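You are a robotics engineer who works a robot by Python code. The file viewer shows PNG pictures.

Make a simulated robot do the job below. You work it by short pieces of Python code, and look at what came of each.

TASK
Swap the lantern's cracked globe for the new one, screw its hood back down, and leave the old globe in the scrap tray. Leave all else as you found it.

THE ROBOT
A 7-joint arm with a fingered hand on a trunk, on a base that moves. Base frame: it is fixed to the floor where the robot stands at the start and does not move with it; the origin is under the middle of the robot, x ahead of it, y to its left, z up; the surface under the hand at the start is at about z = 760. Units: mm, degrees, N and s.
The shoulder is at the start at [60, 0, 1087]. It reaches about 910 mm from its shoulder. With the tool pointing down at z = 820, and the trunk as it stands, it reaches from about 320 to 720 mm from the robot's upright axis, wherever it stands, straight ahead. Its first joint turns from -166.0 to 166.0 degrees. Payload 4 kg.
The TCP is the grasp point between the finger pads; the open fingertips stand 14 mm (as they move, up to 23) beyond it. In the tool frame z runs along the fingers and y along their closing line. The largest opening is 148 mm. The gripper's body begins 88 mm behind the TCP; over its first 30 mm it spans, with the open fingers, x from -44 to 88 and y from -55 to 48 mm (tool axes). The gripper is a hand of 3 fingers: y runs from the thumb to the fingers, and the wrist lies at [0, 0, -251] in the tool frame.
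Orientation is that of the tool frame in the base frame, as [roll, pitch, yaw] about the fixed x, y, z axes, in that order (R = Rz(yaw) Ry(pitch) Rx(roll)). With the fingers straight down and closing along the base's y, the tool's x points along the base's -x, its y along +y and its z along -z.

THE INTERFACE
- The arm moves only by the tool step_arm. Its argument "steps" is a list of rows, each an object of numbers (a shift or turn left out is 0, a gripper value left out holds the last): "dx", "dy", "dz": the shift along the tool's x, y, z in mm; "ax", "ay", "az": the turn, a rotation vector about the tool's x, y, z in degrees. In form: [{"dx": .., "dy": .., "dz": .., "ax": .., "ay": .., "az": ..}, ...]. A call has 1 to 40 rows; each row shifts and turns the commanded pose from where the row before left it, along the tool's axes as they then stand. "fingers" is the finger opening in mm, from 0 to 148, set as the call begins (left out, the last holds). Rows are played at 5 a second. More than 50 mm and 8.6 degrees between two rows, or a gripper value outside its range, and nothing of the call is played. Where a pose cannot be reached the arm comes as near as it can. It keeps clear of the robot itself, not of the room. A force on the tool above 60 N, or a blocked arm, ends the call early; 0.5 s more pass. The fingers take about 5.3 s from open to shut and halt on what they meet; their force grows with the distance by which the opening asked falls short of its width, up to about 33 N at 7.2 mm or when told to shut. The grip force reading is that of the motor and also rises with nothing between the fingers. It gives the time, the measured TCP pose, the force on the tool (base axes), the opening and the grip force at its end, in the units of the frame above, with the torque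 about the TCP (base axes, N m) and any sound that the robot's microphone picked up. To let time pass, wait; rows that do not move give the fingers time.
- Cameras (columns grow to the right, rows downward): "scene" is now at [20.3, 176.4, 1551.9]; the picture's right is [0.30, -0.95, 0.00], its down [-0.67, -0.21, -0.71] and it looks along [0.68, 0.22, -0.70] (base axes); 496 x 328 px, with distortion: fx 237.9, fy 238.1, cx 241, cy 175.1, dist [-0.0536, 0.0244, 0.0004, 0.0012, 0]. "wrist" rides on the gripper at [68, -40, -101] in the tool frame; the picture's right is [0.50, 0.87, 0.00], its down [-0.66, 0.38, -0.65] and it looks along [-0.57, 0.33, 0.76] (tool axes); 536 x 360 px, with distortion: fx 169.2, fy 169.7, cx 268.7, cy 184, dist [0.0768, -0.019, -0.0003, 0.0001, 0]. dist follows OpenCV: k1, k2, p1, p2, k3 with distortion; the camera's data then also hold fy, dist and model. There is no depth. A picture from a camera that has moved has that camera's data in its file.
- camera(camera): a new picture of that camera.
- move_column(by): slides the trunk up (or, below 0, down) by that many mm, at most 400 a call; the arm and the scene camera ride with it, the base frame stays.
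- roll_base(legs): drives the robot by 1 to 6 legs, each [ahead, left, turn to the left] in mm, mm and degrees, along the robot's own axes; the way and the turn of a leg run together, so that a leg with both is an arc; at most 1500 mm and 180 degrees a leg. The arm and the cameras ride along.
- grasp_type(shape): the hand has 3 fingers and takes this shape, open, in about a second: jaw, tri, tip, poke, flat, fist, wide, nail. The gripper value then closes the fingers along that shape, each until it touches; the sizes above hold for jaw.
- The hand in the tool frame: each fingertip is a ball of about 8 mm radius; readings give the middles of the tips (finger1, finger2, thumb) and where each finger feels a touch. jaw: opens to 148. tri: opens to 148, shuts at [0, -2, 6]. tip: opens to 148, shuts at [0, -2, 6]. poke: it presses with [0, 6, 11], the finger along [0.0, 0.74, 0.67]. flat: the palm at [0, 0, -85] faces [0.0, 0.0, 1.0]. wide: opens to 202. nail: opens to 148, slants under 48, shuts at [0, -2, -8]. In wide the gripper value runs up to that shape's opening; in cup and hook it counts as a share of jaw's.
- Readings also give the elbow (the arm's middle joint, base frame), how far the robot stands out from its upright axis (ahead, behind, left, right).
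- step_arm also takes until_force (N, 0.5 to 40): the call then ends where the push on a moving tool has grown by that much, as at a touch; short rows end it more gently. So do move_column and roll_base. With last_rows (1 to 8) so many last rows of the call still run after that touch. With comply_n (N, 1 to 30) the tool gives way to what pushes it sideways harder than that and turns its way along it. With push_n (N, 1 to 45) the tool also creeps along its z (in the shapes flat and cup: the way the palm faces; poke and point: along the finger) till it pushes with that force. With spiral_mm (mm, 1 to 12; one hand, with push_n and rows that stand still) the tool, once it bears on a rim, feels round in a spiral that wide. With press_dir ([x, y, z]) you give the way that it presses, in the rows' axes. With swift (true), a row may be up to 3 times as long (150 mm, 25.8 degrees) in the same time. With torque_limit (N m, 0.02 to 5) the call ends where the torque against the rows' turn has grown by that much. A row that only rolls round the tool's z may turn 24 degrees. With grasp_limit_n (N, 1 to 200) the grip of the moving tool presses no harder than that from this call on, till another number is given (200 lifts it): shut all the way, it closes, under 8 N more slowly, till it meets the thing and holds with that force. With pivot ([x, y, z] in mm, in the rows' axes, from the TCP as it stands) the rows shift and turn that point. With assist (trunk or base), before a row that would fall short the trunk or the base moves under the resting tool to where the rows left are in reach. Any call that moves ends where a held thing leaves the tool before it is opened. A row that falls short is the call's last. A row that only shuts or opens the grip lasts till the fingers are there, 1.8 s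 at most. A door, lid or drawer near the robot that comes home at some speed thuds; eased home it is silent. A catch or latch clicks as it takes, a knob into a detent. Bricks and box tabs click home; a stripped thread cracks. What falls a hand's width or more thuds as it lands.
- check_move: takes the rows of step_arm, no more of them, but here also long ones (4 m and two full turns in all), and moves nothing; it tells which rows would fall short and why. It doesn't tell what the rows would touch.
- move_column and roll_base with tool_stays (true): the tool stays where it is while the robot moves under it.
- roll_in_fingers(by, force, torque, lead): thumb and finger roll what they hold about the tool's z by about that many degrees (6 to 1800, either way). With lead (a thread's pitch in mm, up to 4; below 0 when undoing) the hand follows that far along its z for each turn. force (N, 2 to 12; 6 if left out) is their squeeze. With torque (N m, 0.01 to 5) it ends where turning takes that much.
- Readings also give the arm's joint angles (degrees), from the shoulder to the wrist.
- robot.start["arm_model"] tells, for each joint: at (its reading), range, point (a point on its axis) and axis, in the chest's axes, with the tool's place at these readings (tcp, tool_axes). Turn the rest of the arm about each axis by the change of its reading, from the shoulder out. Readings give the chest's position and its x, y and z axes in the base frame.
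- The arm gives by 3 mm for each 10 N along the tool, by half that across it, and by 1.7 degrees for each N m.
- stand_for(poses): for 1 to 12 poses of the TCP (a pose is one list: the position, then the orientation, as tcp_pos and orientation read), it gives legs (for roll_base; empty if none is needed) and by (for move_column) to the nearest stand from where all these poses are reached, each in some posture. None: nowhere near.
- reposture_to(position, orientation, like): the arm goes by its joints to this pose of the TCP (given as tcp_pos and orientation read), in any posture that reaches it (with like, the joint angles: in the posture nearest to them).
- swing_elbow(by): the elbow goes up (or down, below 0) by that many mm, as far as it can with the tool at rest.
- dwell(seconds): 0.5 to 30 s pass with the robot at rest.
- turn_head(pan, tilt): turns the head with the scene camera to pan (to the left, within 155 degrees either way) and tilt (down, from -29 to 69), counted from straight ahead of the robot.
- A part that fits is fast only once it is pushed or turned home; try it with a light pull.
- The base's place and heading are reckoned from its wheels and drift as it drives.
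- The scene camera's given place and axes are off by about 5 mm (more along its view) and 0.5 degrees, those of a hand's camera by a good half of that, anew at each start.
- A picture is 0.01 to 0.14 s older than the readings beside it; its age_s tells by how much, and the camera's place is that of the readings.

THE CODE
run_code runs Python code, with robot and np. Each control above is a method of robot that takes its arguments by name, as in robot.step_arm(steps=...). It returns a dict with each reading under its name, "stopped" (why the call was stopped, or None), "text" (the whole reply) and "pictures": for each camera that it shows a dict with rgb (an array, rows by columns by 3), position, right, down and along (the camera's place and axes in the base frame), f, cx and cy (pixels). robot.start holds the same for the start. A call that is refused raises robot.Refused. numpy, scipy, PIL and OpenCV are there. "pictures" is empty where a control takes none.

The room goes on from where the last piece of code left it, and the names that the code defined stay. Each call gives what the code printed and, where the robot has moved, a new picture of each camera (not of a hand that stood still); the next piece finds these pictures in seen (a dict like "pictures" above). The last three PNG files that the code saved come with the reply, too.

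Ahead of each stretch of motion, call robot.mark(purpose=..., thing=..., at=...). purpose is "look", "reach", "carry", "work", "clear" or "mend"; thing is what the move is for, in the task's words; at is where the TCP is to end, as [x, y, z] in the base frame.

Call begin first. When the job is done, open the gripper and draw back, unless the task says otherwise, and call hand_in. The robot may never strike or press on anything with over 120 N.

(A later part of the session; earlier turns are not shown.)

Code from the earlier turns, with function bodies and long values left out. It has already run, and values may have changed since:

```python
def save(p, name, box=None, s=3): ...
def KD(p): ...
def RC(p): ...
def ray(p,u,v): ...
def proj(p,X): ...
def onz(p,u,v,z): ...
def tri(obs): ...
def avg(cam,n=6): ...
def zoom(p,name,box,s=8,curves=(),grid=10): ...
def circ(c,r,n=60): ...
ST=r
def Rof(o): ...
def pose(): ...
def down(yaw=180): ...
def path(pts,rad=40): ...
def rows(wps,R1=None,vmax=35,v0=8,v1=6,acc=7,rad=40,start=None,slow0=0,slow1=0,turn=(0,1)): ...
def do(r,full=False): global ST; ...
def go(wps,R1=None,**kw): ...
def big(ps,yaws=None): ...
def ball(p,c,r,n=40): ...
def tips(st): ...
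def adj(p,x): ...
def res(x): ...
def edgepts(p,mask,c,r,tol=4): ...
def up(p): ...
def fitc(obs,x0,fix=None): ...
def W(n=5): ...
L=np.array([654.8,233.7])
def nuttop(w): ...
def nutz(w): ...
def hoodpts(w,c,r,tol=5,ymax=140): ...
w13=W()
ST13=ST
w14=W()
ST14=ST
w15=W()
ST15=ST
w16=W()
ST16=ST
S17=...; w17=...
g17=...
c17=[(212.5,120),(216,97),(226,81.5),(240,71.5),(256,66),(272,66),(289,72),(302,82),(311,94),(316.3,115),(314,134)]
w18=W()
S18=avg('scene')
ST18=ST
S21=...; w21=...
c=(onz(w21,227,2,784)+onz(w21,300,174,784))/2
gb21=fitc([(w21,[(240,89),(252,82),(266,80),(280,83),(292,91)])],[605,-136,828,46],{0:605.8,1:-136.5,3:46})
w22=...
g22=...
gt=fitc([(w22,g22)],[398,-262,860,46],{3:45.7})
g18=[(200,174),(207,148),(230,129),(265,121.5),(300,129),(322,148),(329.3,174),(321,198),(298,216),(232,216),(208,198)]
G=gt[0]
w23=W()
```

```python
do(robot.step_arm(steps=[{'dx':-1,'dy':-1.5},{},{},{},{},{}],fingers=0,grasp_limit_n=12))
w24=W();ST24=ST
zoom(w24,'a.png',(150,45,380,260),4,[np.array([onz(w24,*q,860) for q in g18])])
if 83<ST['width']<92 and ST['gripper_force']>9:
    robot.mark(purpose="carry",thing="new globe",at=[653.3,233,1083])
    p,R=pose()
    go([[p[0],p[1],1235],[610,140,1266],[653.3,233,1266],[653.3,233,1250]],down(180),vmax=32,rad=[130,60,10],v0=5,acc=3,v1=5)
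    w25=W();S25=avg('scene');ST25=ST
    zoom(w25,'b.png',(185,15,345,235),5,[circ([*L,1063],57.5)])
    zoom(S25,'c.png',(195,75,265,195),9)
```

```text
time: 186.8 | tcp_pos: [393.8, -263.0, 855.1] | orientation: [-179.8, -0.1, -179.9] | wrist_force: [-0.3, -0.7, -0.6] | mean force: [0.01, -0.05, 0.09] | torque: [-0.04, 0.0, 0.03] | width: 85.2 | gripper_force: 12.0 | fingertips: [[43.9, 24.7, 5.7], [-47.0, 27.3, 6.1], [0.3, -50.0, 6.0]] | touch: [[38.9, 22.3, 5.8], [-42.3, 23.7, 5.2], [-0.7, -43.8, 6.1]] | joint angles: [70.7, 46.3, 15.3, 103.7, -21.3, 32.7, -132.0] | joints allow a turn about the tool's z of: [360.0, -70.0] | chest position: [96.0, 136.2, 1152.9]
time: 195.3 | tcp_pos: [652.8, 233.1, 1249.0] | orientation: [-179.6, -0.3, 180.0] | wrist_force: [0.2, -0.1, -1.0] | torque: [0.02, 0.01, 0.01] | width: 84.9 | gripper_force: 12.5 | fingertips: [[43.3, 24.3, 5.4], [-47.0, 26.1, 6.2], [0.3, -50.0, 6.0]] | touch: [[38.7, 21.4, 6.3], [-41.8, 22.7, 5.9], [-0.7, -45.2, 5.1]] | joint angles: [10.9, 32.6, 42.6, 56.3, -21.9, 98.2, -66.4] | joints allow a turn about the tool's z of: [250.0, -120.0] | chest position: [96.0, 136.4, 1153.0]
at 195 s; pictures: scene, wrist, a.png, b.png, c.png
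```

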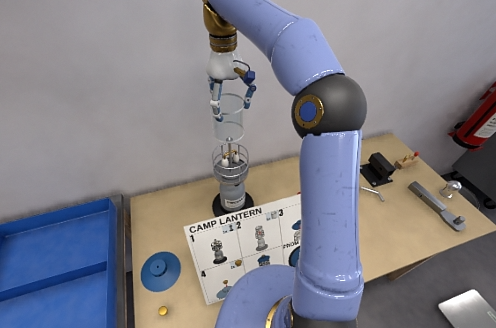

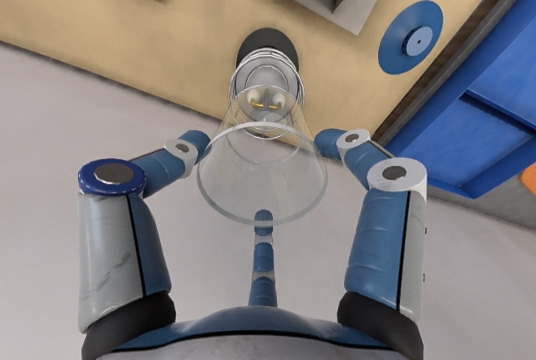

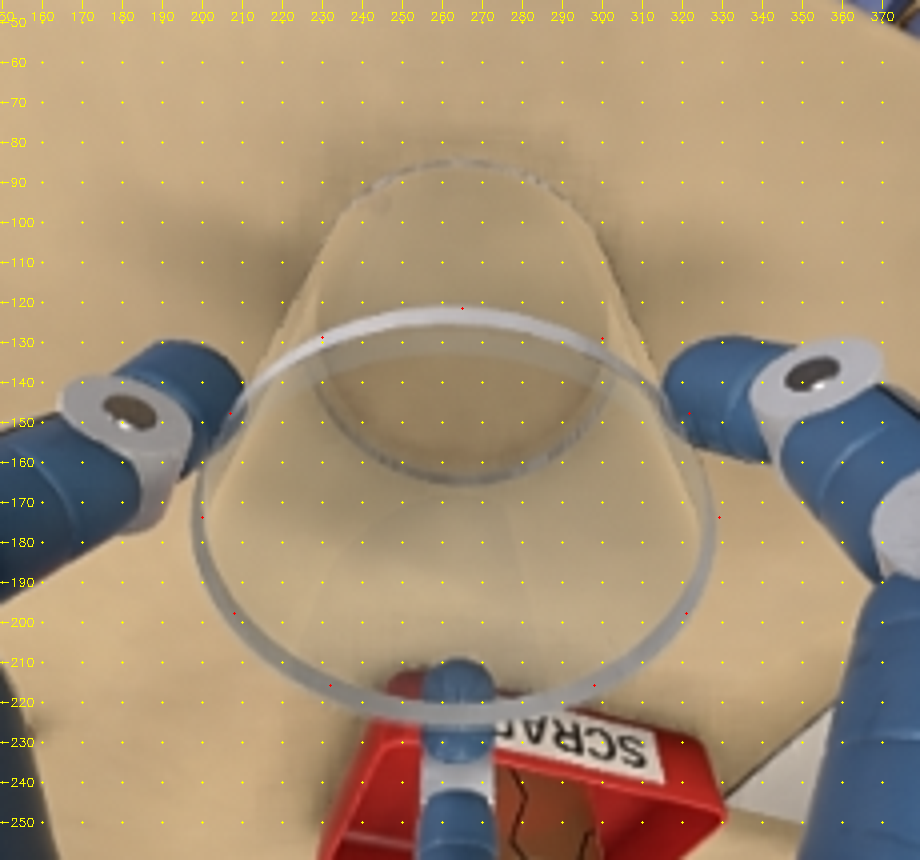

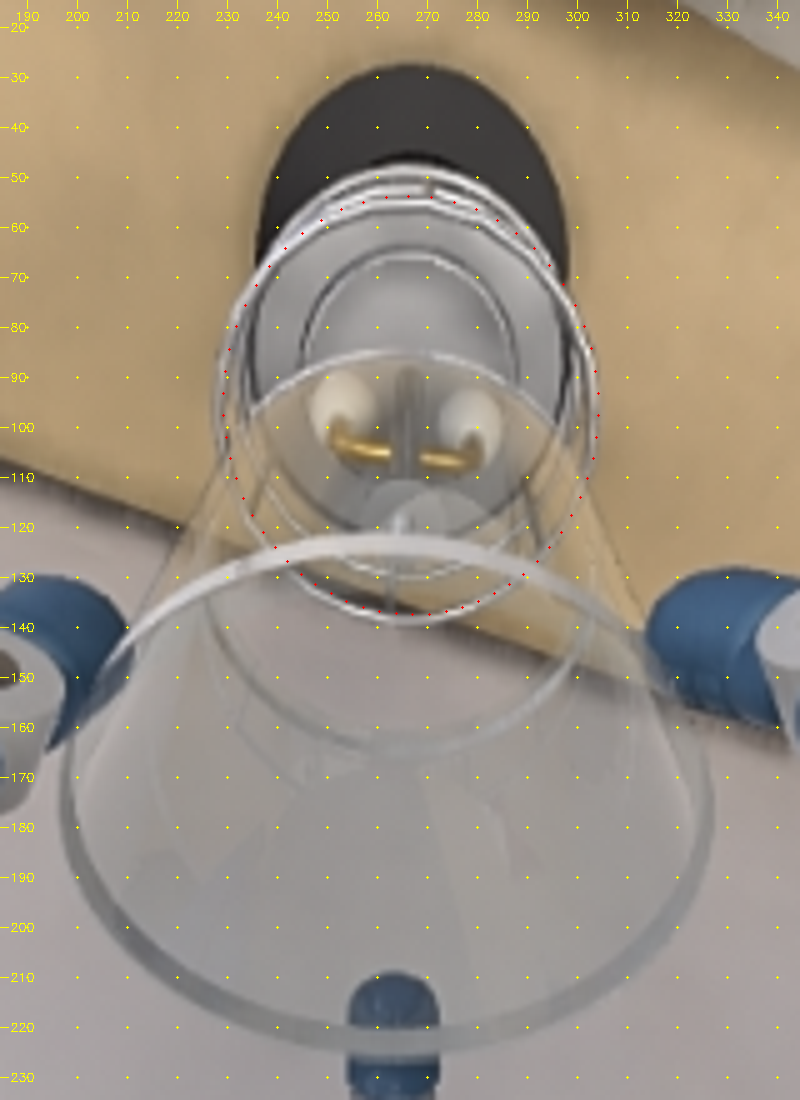

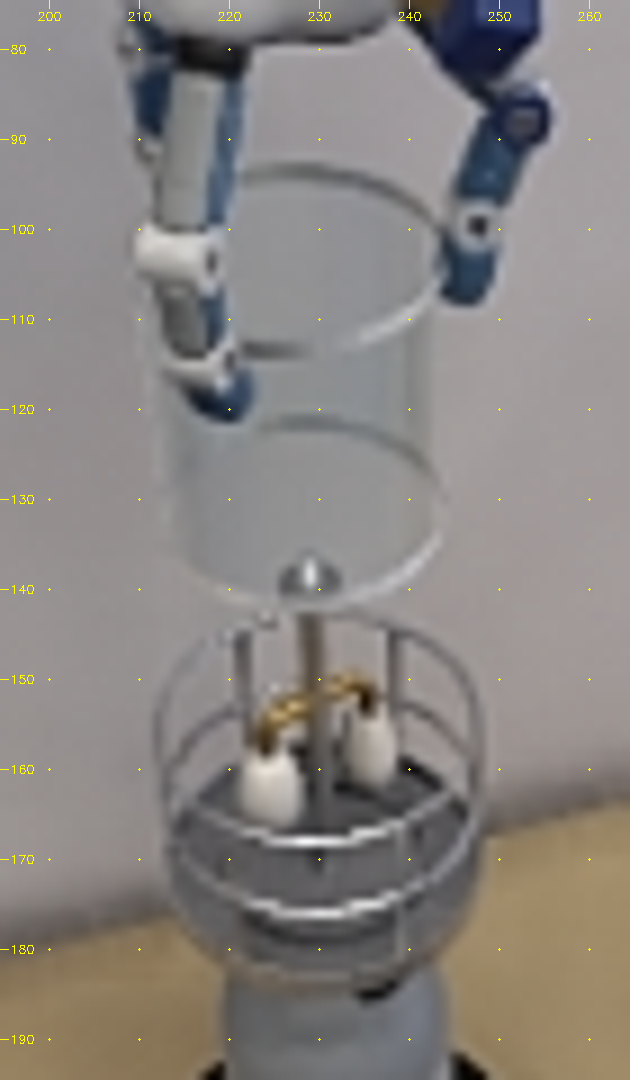

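```python
zoom(w25,'b.png',(218,40,312,172),10,grid=5)
b25=[(236,96.5),(246,89),(256,85.8),(266,84.8),(277,86.5),(288,91.5),(296,99.5),(303.7,137),(296,152),(283,162),(264,166.3),(246,162),(232,150),(225.5,137)]
t25=[(196.3,175),(203,149),(222,132),(262,121.3),(297,129),(319,148),(327.5,176),(318,202),(296,218.5),(262,226),(230,219),(205,201)]
print('top',fitc([(w25,t25)],[654,234,1255,46],{3:45.7}))
for z in (1150,1153,1156): print('bot',fitc([(w25,b25)],[654,234,1155,46],{2:z}))
r25=[(228.3,98),(232,76),(246,60.5),(266,55),(285,60),(299,76),(303.7,98),(300,117),(286,133),(266,138.7),(246,133),(233,118)]
print('ring',fitc([(w25,r25)],[654,234,1063,57],{2:1063}))
l25=[(245.3,85),(251,71),(266,65),(281,70.5),(288,86)]
print('lip',fitc([(w25,l25)],[654,234,992,40],{2:992}))
```

```text
top (array([ 656.5,  234.3, 1257.9,   45.7]), 0.75)
bot (array([ 663.8,  237.2, 1150. ,   49.4]), 0.34)
bot (array([ 662.6,  236.7, 1153. ,   48.7]), 0.34)
bot (array([ 661.4,  236.1, 1156. ,   47.9]), 0.34)
ring (array([ 657.1,  233.6, 1063. ,   58.7]), 0.27)
lip (array([657. , 233.4, 992. ,  40.3]), 0.26)
at 195 s; pictures: b.png
```

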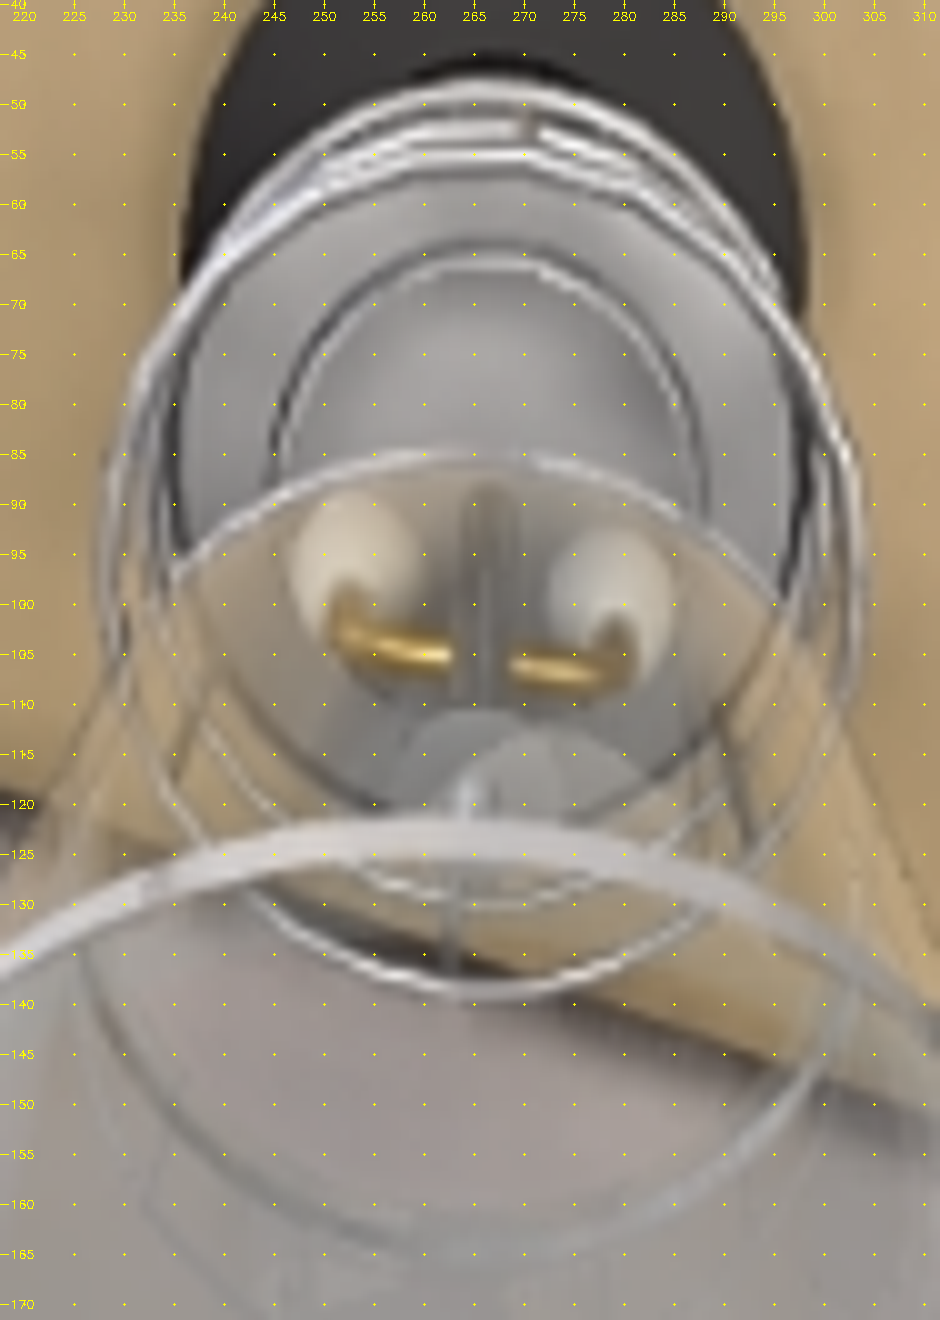

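```python
go([[652.3,232,1235],[652.3,232,1168]],down(180),vmax=16,v0=6,v1=5,acc=4,rad=6)
w26=W();S26=avg('scene');ST26=ST
zoom(w26,'b.png',(208,42,322,176),9,grid=5)
zoom(S26,'c.png',(200,105,260,195),10)
```

```text
time: 197.5 | tcp_pos: [653.7, 233.6, 1168.2] | orientation: [180.0, 0.4, -179.9] | wrist_force: [0.4, -0.4, -1.1] | torque: [0.0, 0.02, -0.01] | width: 85.0 | gripper_force: 11.7 | fingertips: [[43.3, 24.3, 5.4], [-47.0, 26.1, 6.2], [0.3, -50.0, 6.0]] | touch: [[38.2, 20.8, 5.7], [-41.2, 22.6, 6.5], [-1.2, -45.6, 6.4]] | joint angles: [15.2, 31.2, 42.0, 73.5, -20.6, 82.4, -65.0] | joints allow a turn about the tool's z of: [250.0, -130.0] | chest position: [96.1, 136.4, 1153.0]
at 197 s; pictures: scene, wrist, b.png, c.png
```

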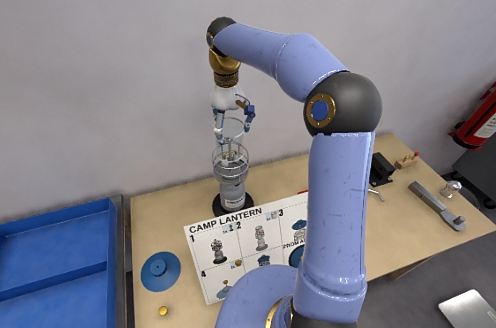

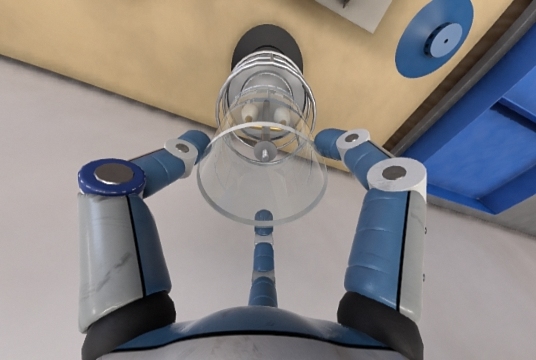

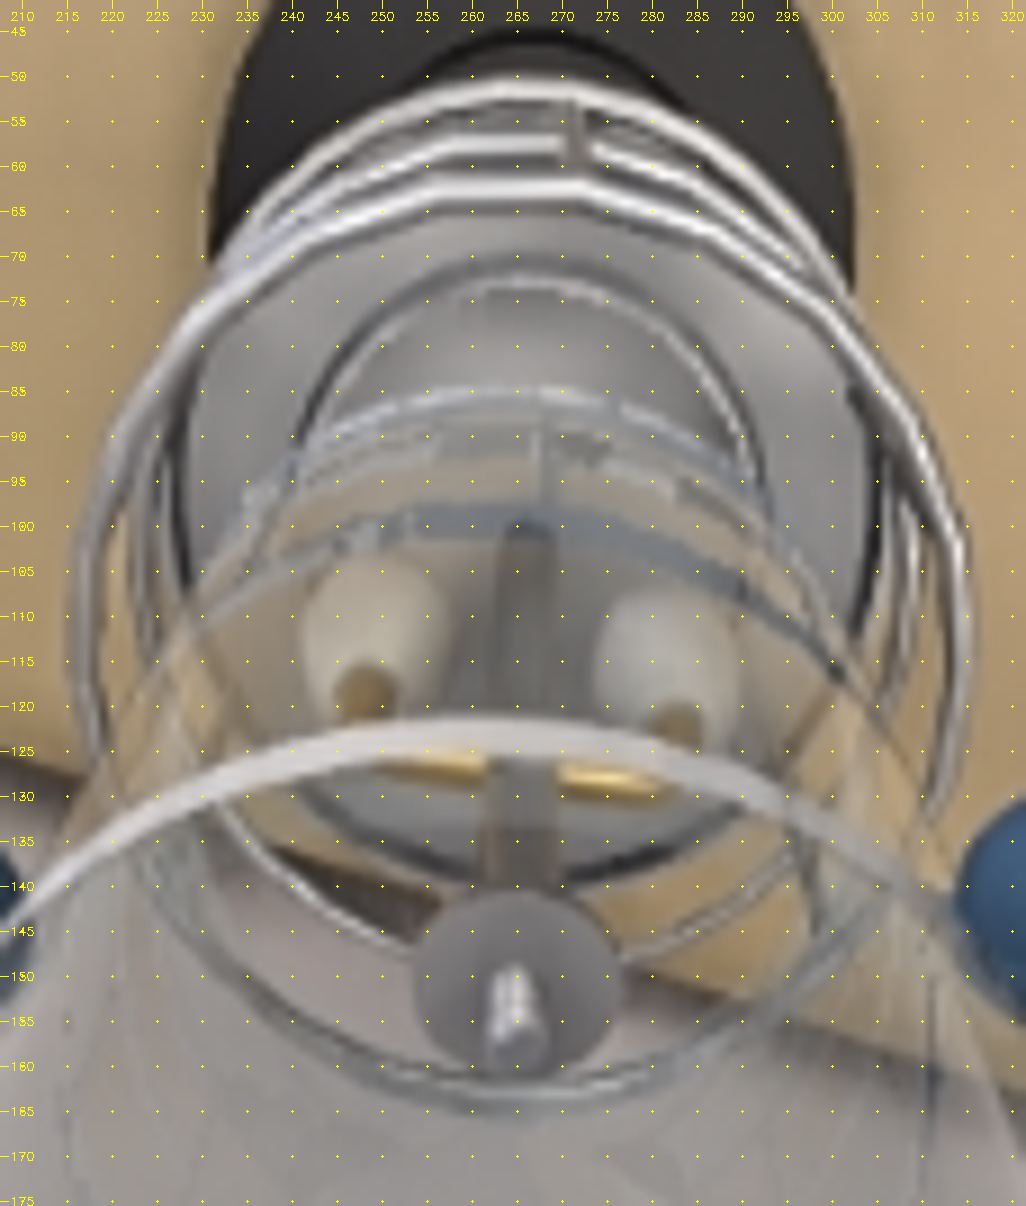

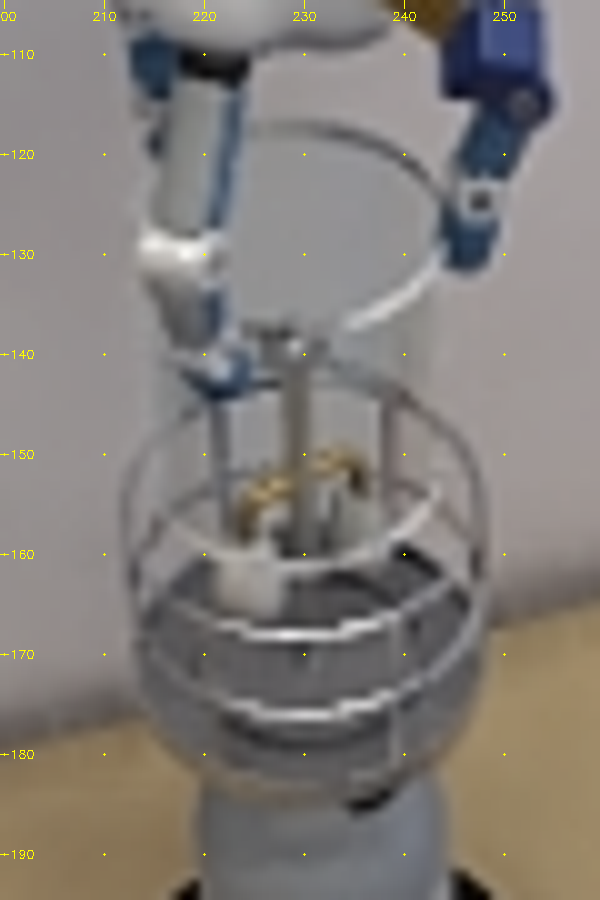

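```python
r26=[(216.7,112),(219.7,94),(229,77.5),(241,68),(256,63),(272,63),(287,68),(300,78),(309,91.5),(314,110),(311,131),(265,162.3)]
for z in (1058,1061,1064): print('ring',fitc([(w26,r26)],[654,234,1063,57],{2:z}))
for z in (1068,1071,1074,1077,1080): print('bot',fitc([(w26,b25)],[654,234,1075,46],{2:z}))
for r_ in (45.7,47,48): print('top',fitc([(w26,t25)],[654,234,1175,46],{3:r_}))
zoom(S26,'c.png',(205,110,255,190),13,grid=5)
zoom(S25,'b.png',(205,88,255,150),15,grid=5)
zoom(S21,'a.png',(205,130,255,190),15,grid=5)
```

```text
ring (array([ 657.7,  233.6, 1058. ,   58.9]), 0.17)
ring (array([ 656.7,  233.1, 1061. ,   58.1]), 0.17)
ring (array([ 655.6,  232.6, 1064. ,   57.2]), 0.17)
bot (array([ 665.1,  237.1, 1068. ,   50. ]), 0.36)
bot (array([ 663.9,  236.5, 1071. ,   49.3]), 0.36)
bot (array([ 662.7,  235.8, 1074. ,   48.5]), 0.36)
bot (array([ 661.5,  235.2, 1077. ,   47.8]), 0.36)
bot (array([ 660.2,  234.6, 1080. ,   47. ]), 0.36)
top (array([ 656. ,  232.7, 1178.1,   45.7]), 0.86)
top (array([ 658.1,  233.8, 1175.6,   47. ]), 0.86)
top (array([ 659.7,  234.6, 1173.6,   48. ]), 0.86)
at 197 s; pictures: c.png, b.png, a.png
```

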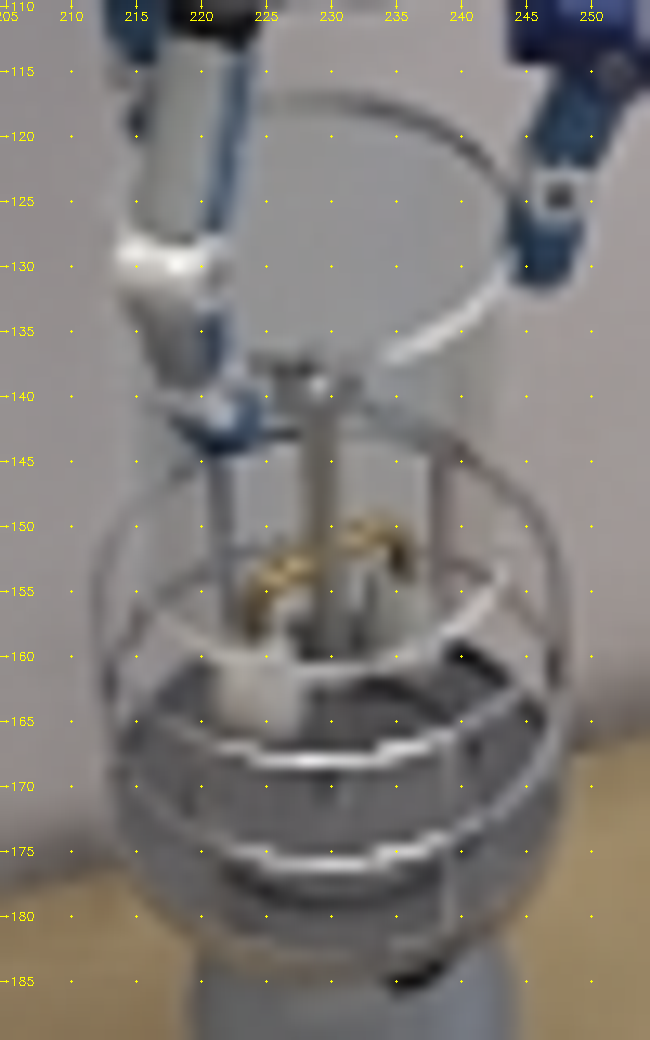

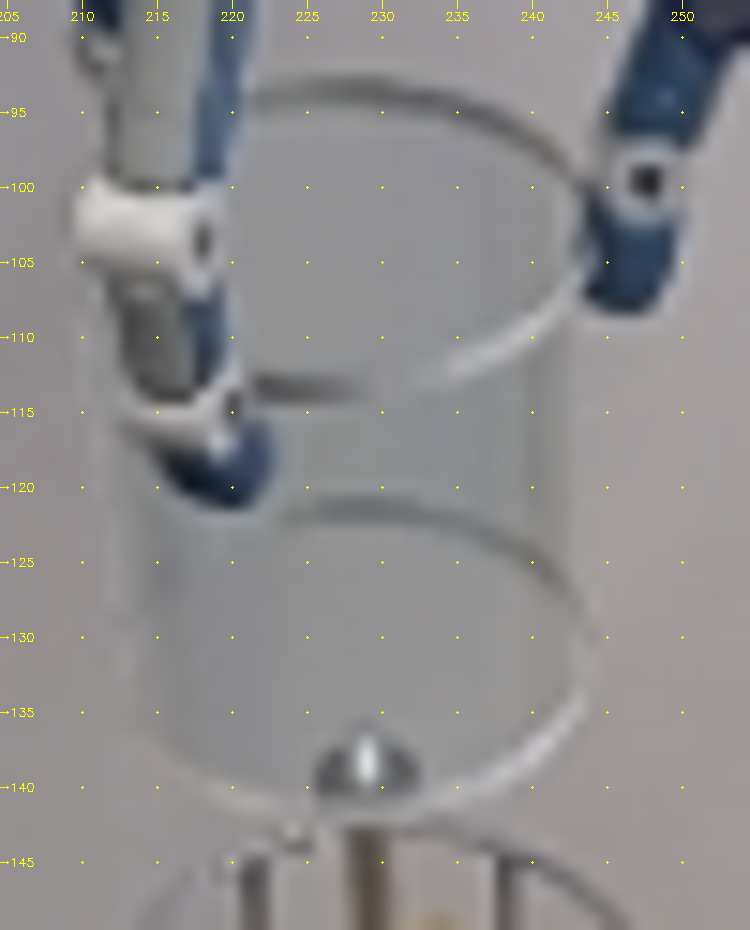

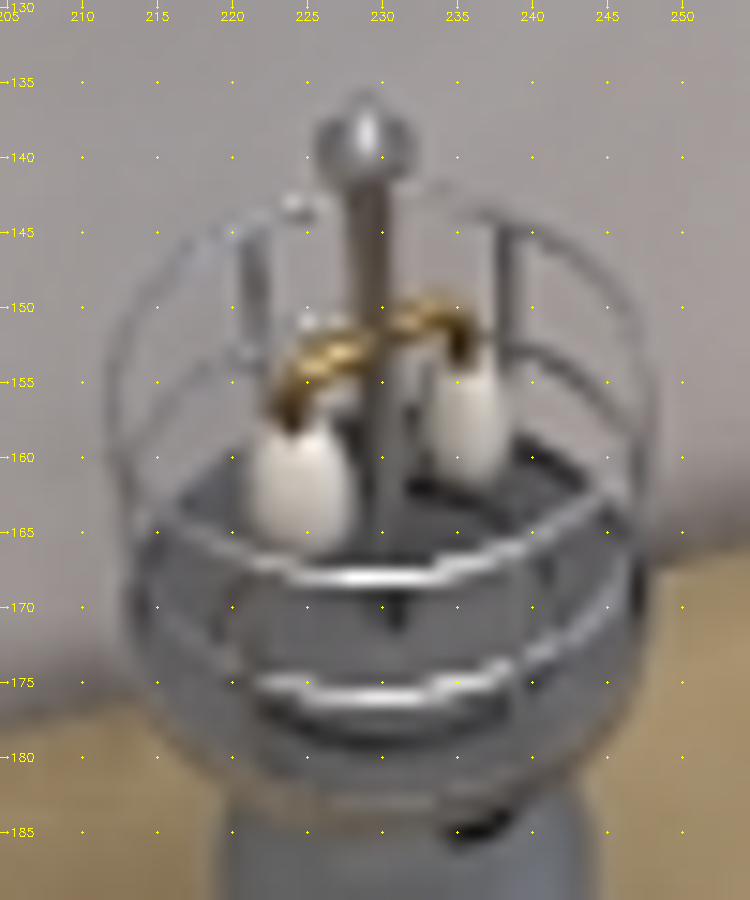

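```python
rs=[(212,156),(215,148.5),(224,143),(235,142.7),(243,147),(247.7,156),(243,163.5),(236,167),(229,168),(220,165.8)]
bs=[(216.5,156),(221,159.8),(229,161.3),(236,159.8),(240.5,157),(243,153.5),(236,141.7),(232,140.3)]
ts=[(227,117.2),(233,117.6),(239,120),(243,124),(242,131.5),(238,135.3),(234,137),(227,137.6)]
print('ring',fitc([(w26,r26),(S26,rs)],[654,234,1063,57]))
print('bot',fitc([(w26,b25),(S26,bs)],[654,234,1075,47]))
print('top',fitc([(w26,t25),(S26,ts)],[654,234,1175,47]))
print('stud',tri([(w26,264.7,158),(S21,229,136.7)]))
print('old top',fitc([(w18,g18),(S18,[(215,149),(221,141.5),(236,140.3),(242,144),(244,150)])],[654,234,1088,46]))
print('old top',fitc([(w17,g17),(S17,[(215,149),(221,141.5),(236,140.3),(242,144),(244,150)])],[654,234,1088,46]), fitc([(w17,c17),(S17,rs)],[654,234,1063,57]))
```

```text
ring (array([ 654.6,  232.2, 1067.7,   56.4]), 0.49)
bot (array([ 659.3,  234.3, 1082.3,   46.5]), 0.39)
top (array([ 655.2,  232.4, 1179.1,   45.2]), 0.8)
stud (array([ 656. ,  234.1, 1141.6]), [1.0, 1.0])
old top (array([ 656.3,  235.7, 1085.8,   47.2]), 0.56)
old top (array([ 653.5,  233.8, 1092.2,   45.5]), 0.46) (array([ 652.4,  233. , 1070.6,   56.1]), 0.47)
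at 197 s; pictures: none, as the robot has not moved
```

```python
p,R=pose()
tx,ty=p[0]-3.3,p[1]-1.3
go([[tx,ty,1156],[tx,ty,1103]],R,vmax=8,v0=5,v1=4,rad=5,until_force=4)
w27=W();S27=avg('scene');ST27=ST
zoom(w27,'b.png',(208,52,322,176),9,grid=5)
zoom(S27,'c.png',(205,125,255,190),15,grid=5)
```

```text
time: 200.5 | tcp_pos: [651.0, 231.6, 1103.9] | orientation: [180.0, 0.4, -179.9] | wrist_force: [-0.8, 0.1, -1.4] | torque: [0.0, 0.02, 0.03] | width: 85.1 | gripper_force: 11.9 | fingertips: [[43.3, 24.3, 5.4], [-47.0, 26.1, 6.2], [0.3, -50.0, 6.0]] | touch: [[38.6, 21.5, 6.4], [-43.0, 23.6, 6.6], [-1.2, -45.2, 7.1]] | joint angles: [17.5, 33.2, 42.9, 83.5, -23.2, 72.0, -62.4] | joints allow a turn about the tool's z of: [260.0, -130.0] | chest position: [96.3, 136.4, 1153.4]
at 201 s; pictures: scene, wrist, b.png, c.png
```

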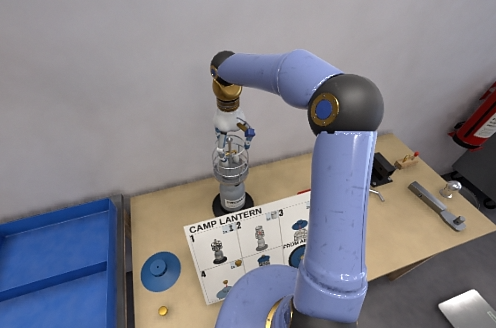

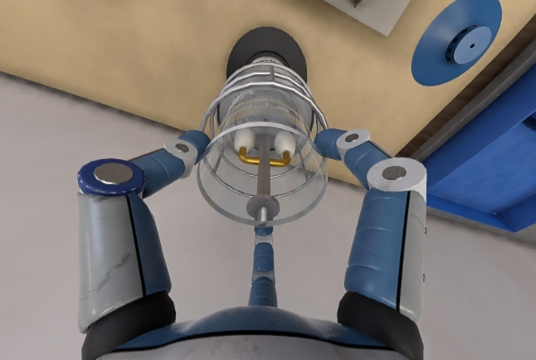

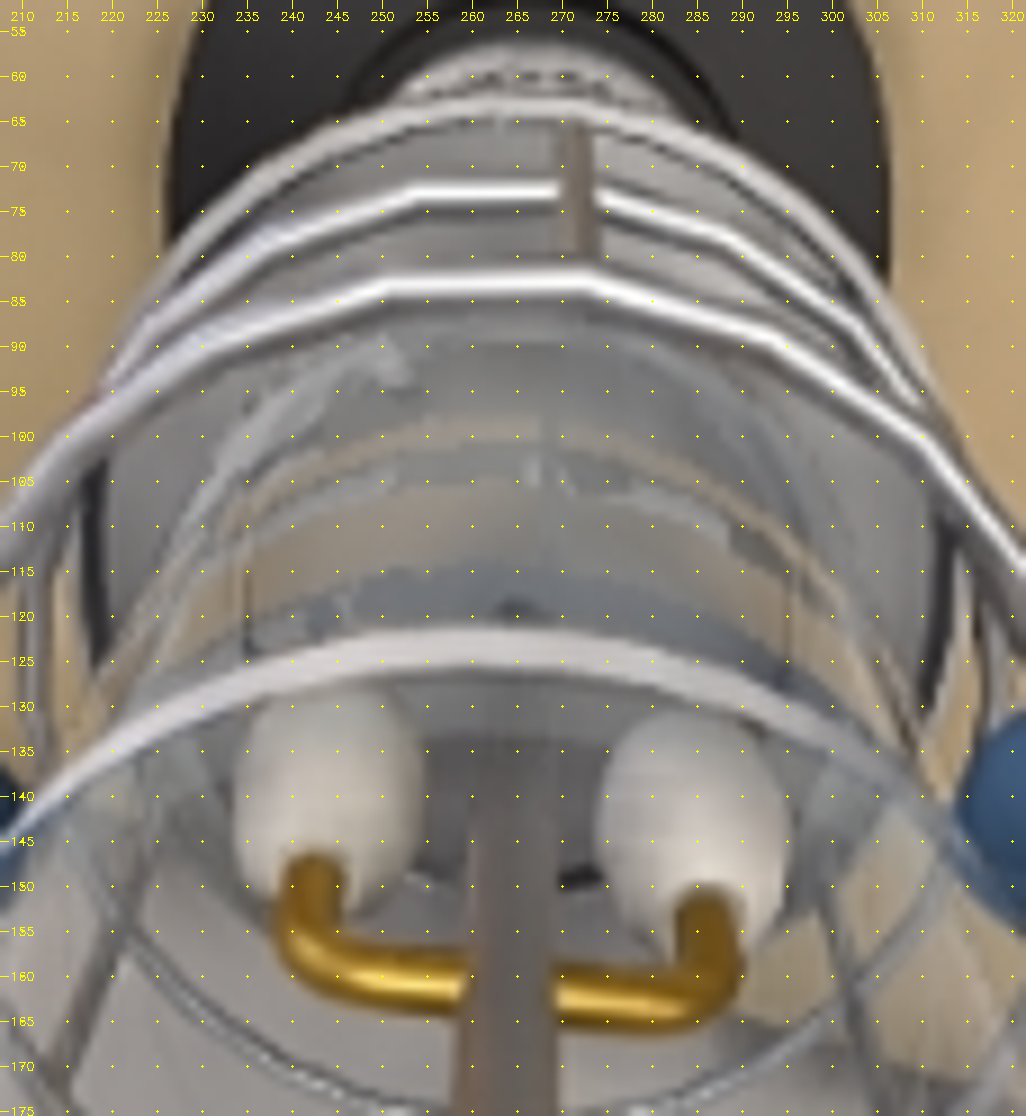

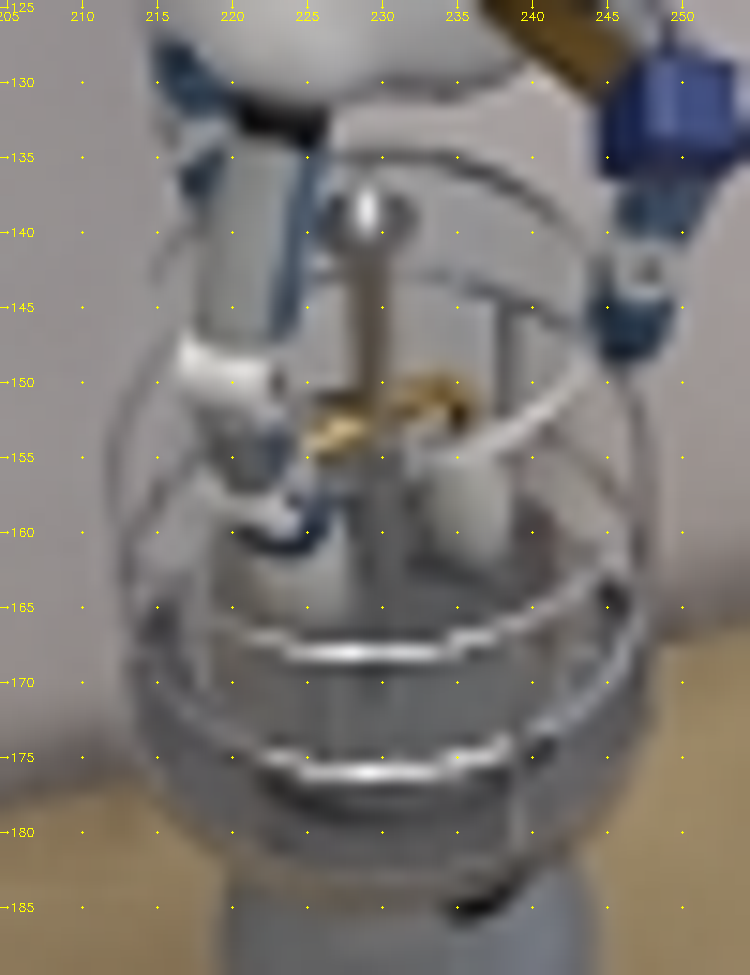

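```python
do(robot.step_arm(steps=[{'dz':2}]*14,until_force=3))
w28=W();S28=avg('scene');ST28=ST
zoom(w28,'b.png',(185,45,345,260),5)
zoom(S28,'c.png',(205,125,255,190),15,grid=5)
```

```text
time: 203.7 | tcp_pos: [651.7, 232.7, 1080.2] | orientation: [179.9, 0.3, -179.9] | wrist_force: [0.5, 0.3, 0.4] | torque: [-0.02, 0.03, 0.01] | width: 85.1 | gripper_force: 11.9 | fingertips: [[43.3, 24.3, 5.4], [-47.0, 26.1, 6.2], [0.3, -50.0, 6.0]] | touch: [[38.7, 22.1, 6.2], [-43.1, 23.1, 6.6], [-1.2, -45.2, 6.1]] | joint angles: [17.1, 34.5, 42.0, 85.6, -24.0, 68.9, -61.7] | joints allow a turn about the tool's z of: [260.0, -130.0] | chest position: [96.1, 136.4, 1153.3] | stopped in row 14: the force on the tool changed by as much as was asked; the commanded pose now lies on the row's line, as far along as the tool got
at 204 s; pictures: scene, wrist, b.png, c.png
```

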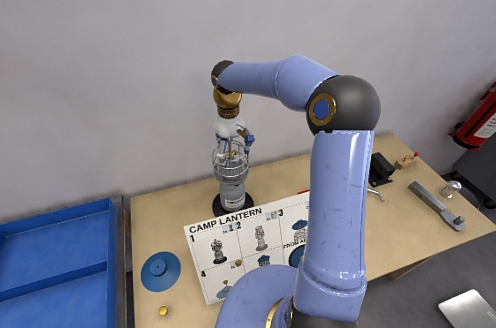

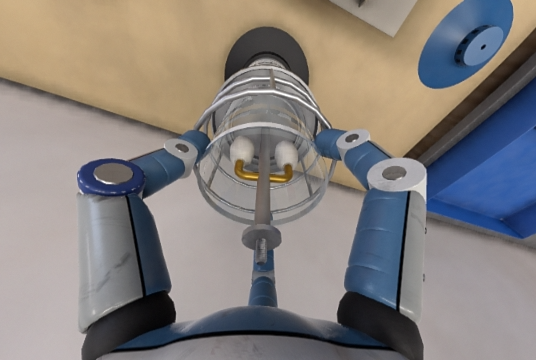

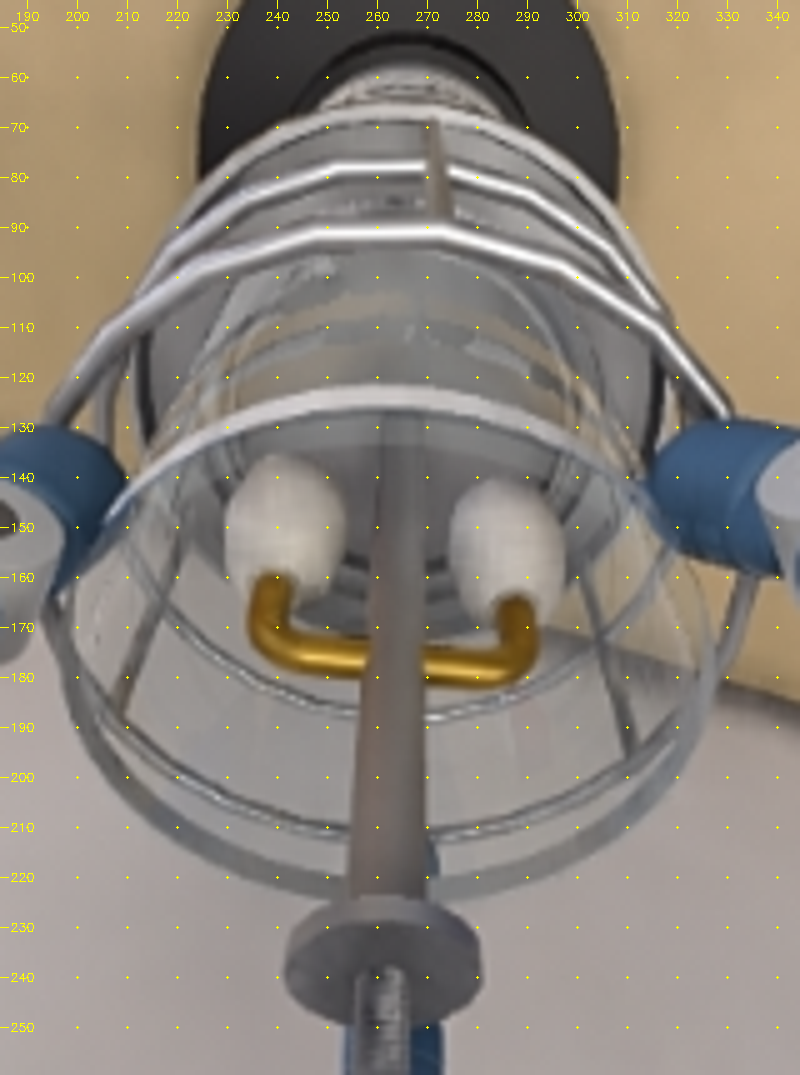

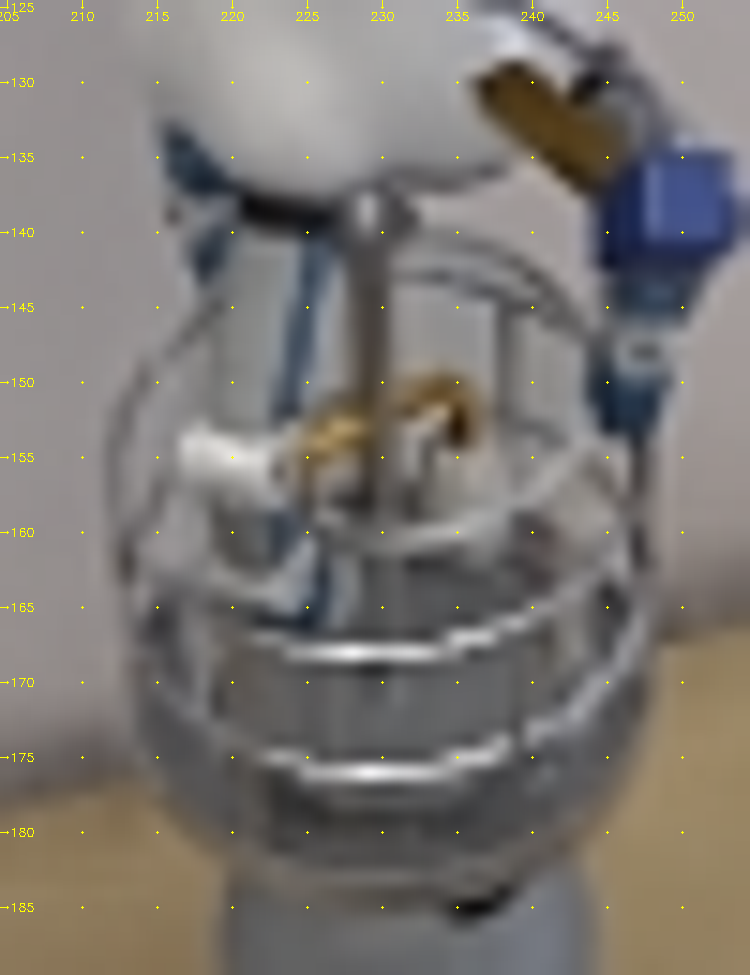

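```python
robot.mark(purpose="clear",thing="new globe",at=[652,233,1151])
do(robot.step_arm(steps=[{}],fingers=104))
w29=W();ST29=ST
zoom(w29,'a.png',(185,45,345,260),5)
p,R=pose()
go([[p[0]+1,p[1],1152]],down(180),vmax=20,v0=6,v1=12)
w30=W();S30=avg('scene');ST30=ST
zoom(w30,'b.png',(190,35,340,200),7,[circ([654.3,234.1,1090.3],46),circ([653.6,233.5,1065.8],57)])
zoom(S30,'c.png',(200,105,260,195),10)
```

```text
time: 205.1 | tcp_pos: [651.7, 232.7, 1080.5] | orientation: [-180.0, 0.4, -179.9] | wrist_force: [0.4, 1.2, -0.4] | mean force: [0.33, 0.05, -0.17] | torque: [0.01, -0.01, -0.01] | width: 102.9 | gripper_force: 0.0 | fingertips: [[53.0, 30.1, 5.7], [-52.8, 30.2, 6.0], [0.4, -60.0, 5.8]] | joint angles: [17.1, 34.4, 42.0, 85.6, -24.0, 68.8, -61.7] | joints allow a turn about the tool's z of: [260.0, -130.0] | chest position: [96.1, 136.4, 1153.4]
time: 206.8 | tcp_pos: [652.5, 232.7, 1150.8] | orientation: [180.0, 0.0, -180.0] | wrist_force: [0.4, 0.4, -0.8] | torque: [-0.03, 0.01, 0.0] | width: 102.9 | gripper_force: 0.0 | fingertips: [[53.0, 30.1, 5.7], [-51.6, 30.1, 6.5], [0.4, -60.0, 5.8]] | joint angles: [16.5, 31.7, 43.1, 76.6, -21.3, 79.8, -64.3] | joints allow a turn about the tool's z of: [260.0, -130.0] | chest position: [96.1, 136.4, 1153.4]
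at 207 s; pictures: scene, wrist, a.png, b.png, c.png
```

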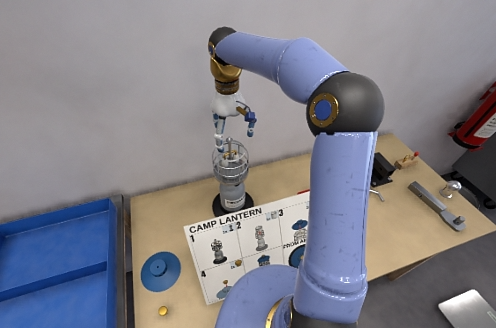

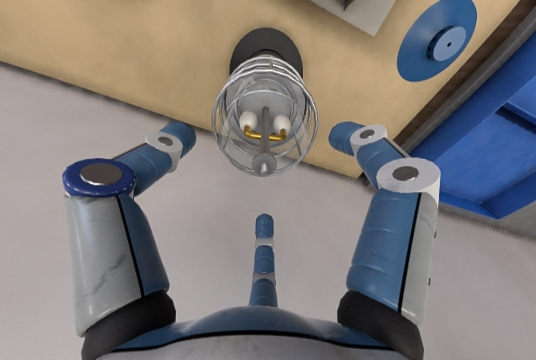

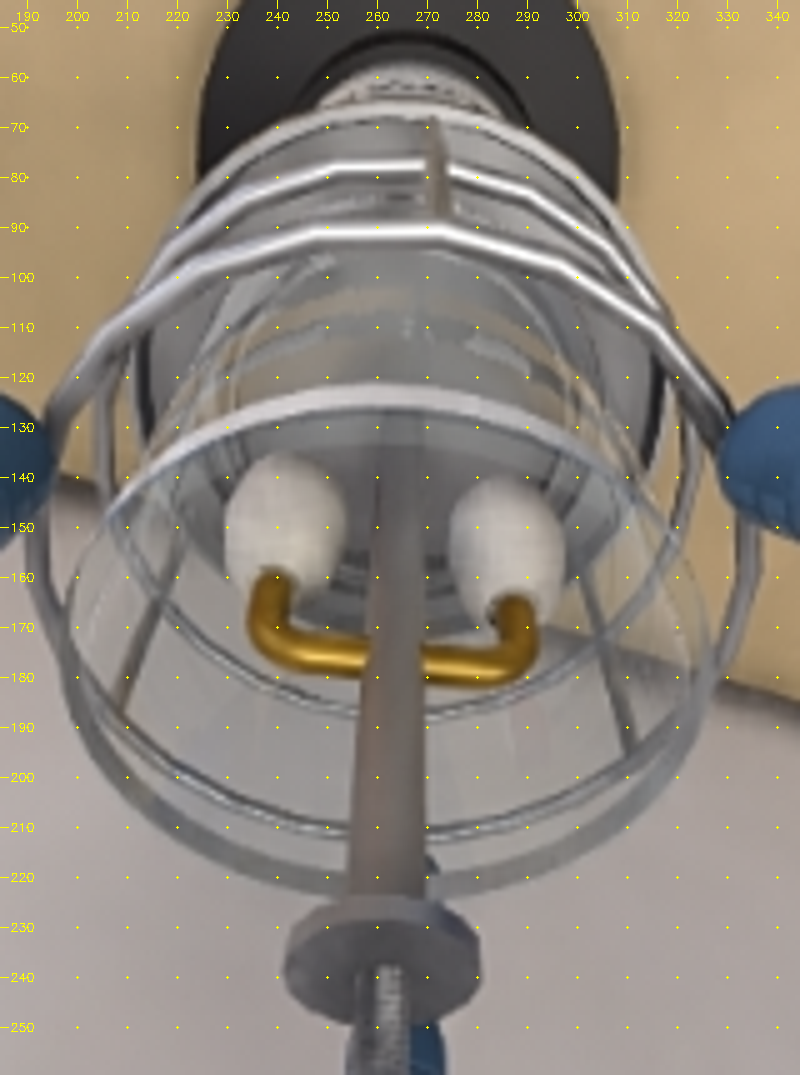

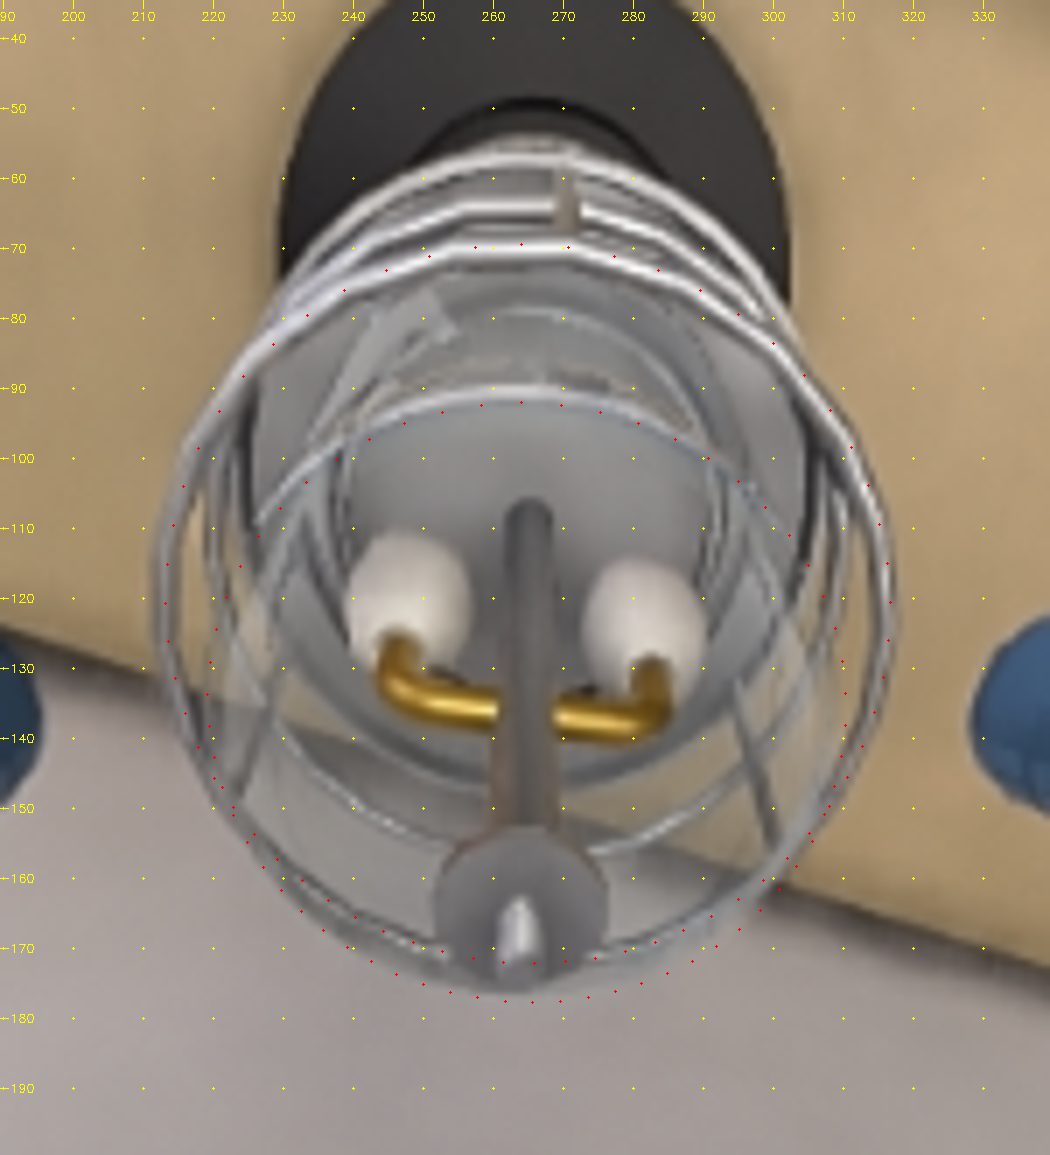

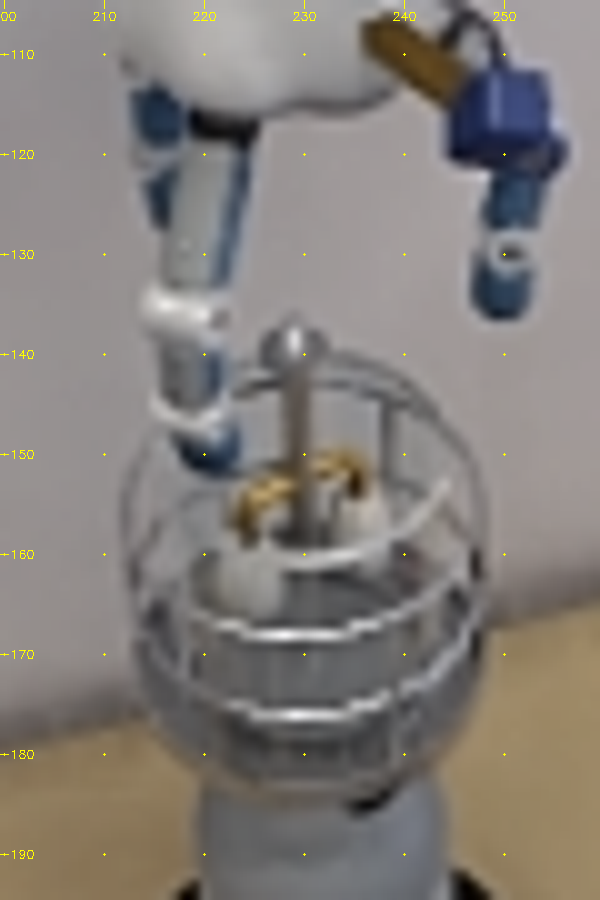

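```python
robot.mark(purpose="reach",thing="hood",at=[423,518.5,796])
p,R=pose()
go([[p[0],p[1],1215],[423,518.5,1170],[423,518.5,822]],down(180),fingers=68,vmax=42,rad=[35,90],v0=12,v1=5,acc=6)
w31=W();ST31=ST
def hoodfit(w,c):
    h=hoodpts(w,c,69.4,tol=7,ymax=128);return fitc([(w,h)],[*c,69.4],{3:69.4})
def intool(st,X): return Rof(st['orientation']).inv().apply(np.array(X[:3])-st['tcp_pos'])
for w,st,c in ((w13,ST13,[*L,1096]),(w14,ST14,[*L,1113]),(w15,ST15,[423,519,763]),(w16,ST16,[423,519,763]),(w31,ST31,[423,519,763])):
    f=hoodfit(w,c);print(f,intool(st,f[0]))
```

```text
time: 212.4 | tcp_pos: [423.7, 520.9, 822.8] | orientation: [180.0, 0.0, 179.9] | wrist_force: [0.0, 0.1, 0.2] | torque: [-0.01, 0.03, -0.03] | width: 68.5 | gripper_force: 0.1 | fingertips: [[35.4, 21.1, 5.6], [-36.3, 21.2, 6.0], [-0.1, -42.5, 6.2]] | joint angles: [-32.8, 54.8, 29.7, 101.3, -43.5, 35.8, -1.7] | joints allow a turn about the tool's z of: [250.0, -190.0] | chest position: [96.1, 136.6, 1153.4]
(array([ 653.1,  233.4, 1094.9,   69.4]), 0.13) [-0.5  0.7 34.3]
(array([ 652.5,  234.1, 1111.7,   69.4]), 0.16) [ 1.3  0.5 34. ]
(array([422.6, 520.4, 760.7,  69.4]), 0.12) [ 0.1  2.  35.5]
(array([422.8, 519.3, 761. ,  69.4]), 0.08) [-0.2  1.1 34.7]
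(array([423. , 520.5, 761.2,  69.4]), 0.11) [ 0.7 -0.4 61.6]
at 212 s; pictures: scene, wrist
```

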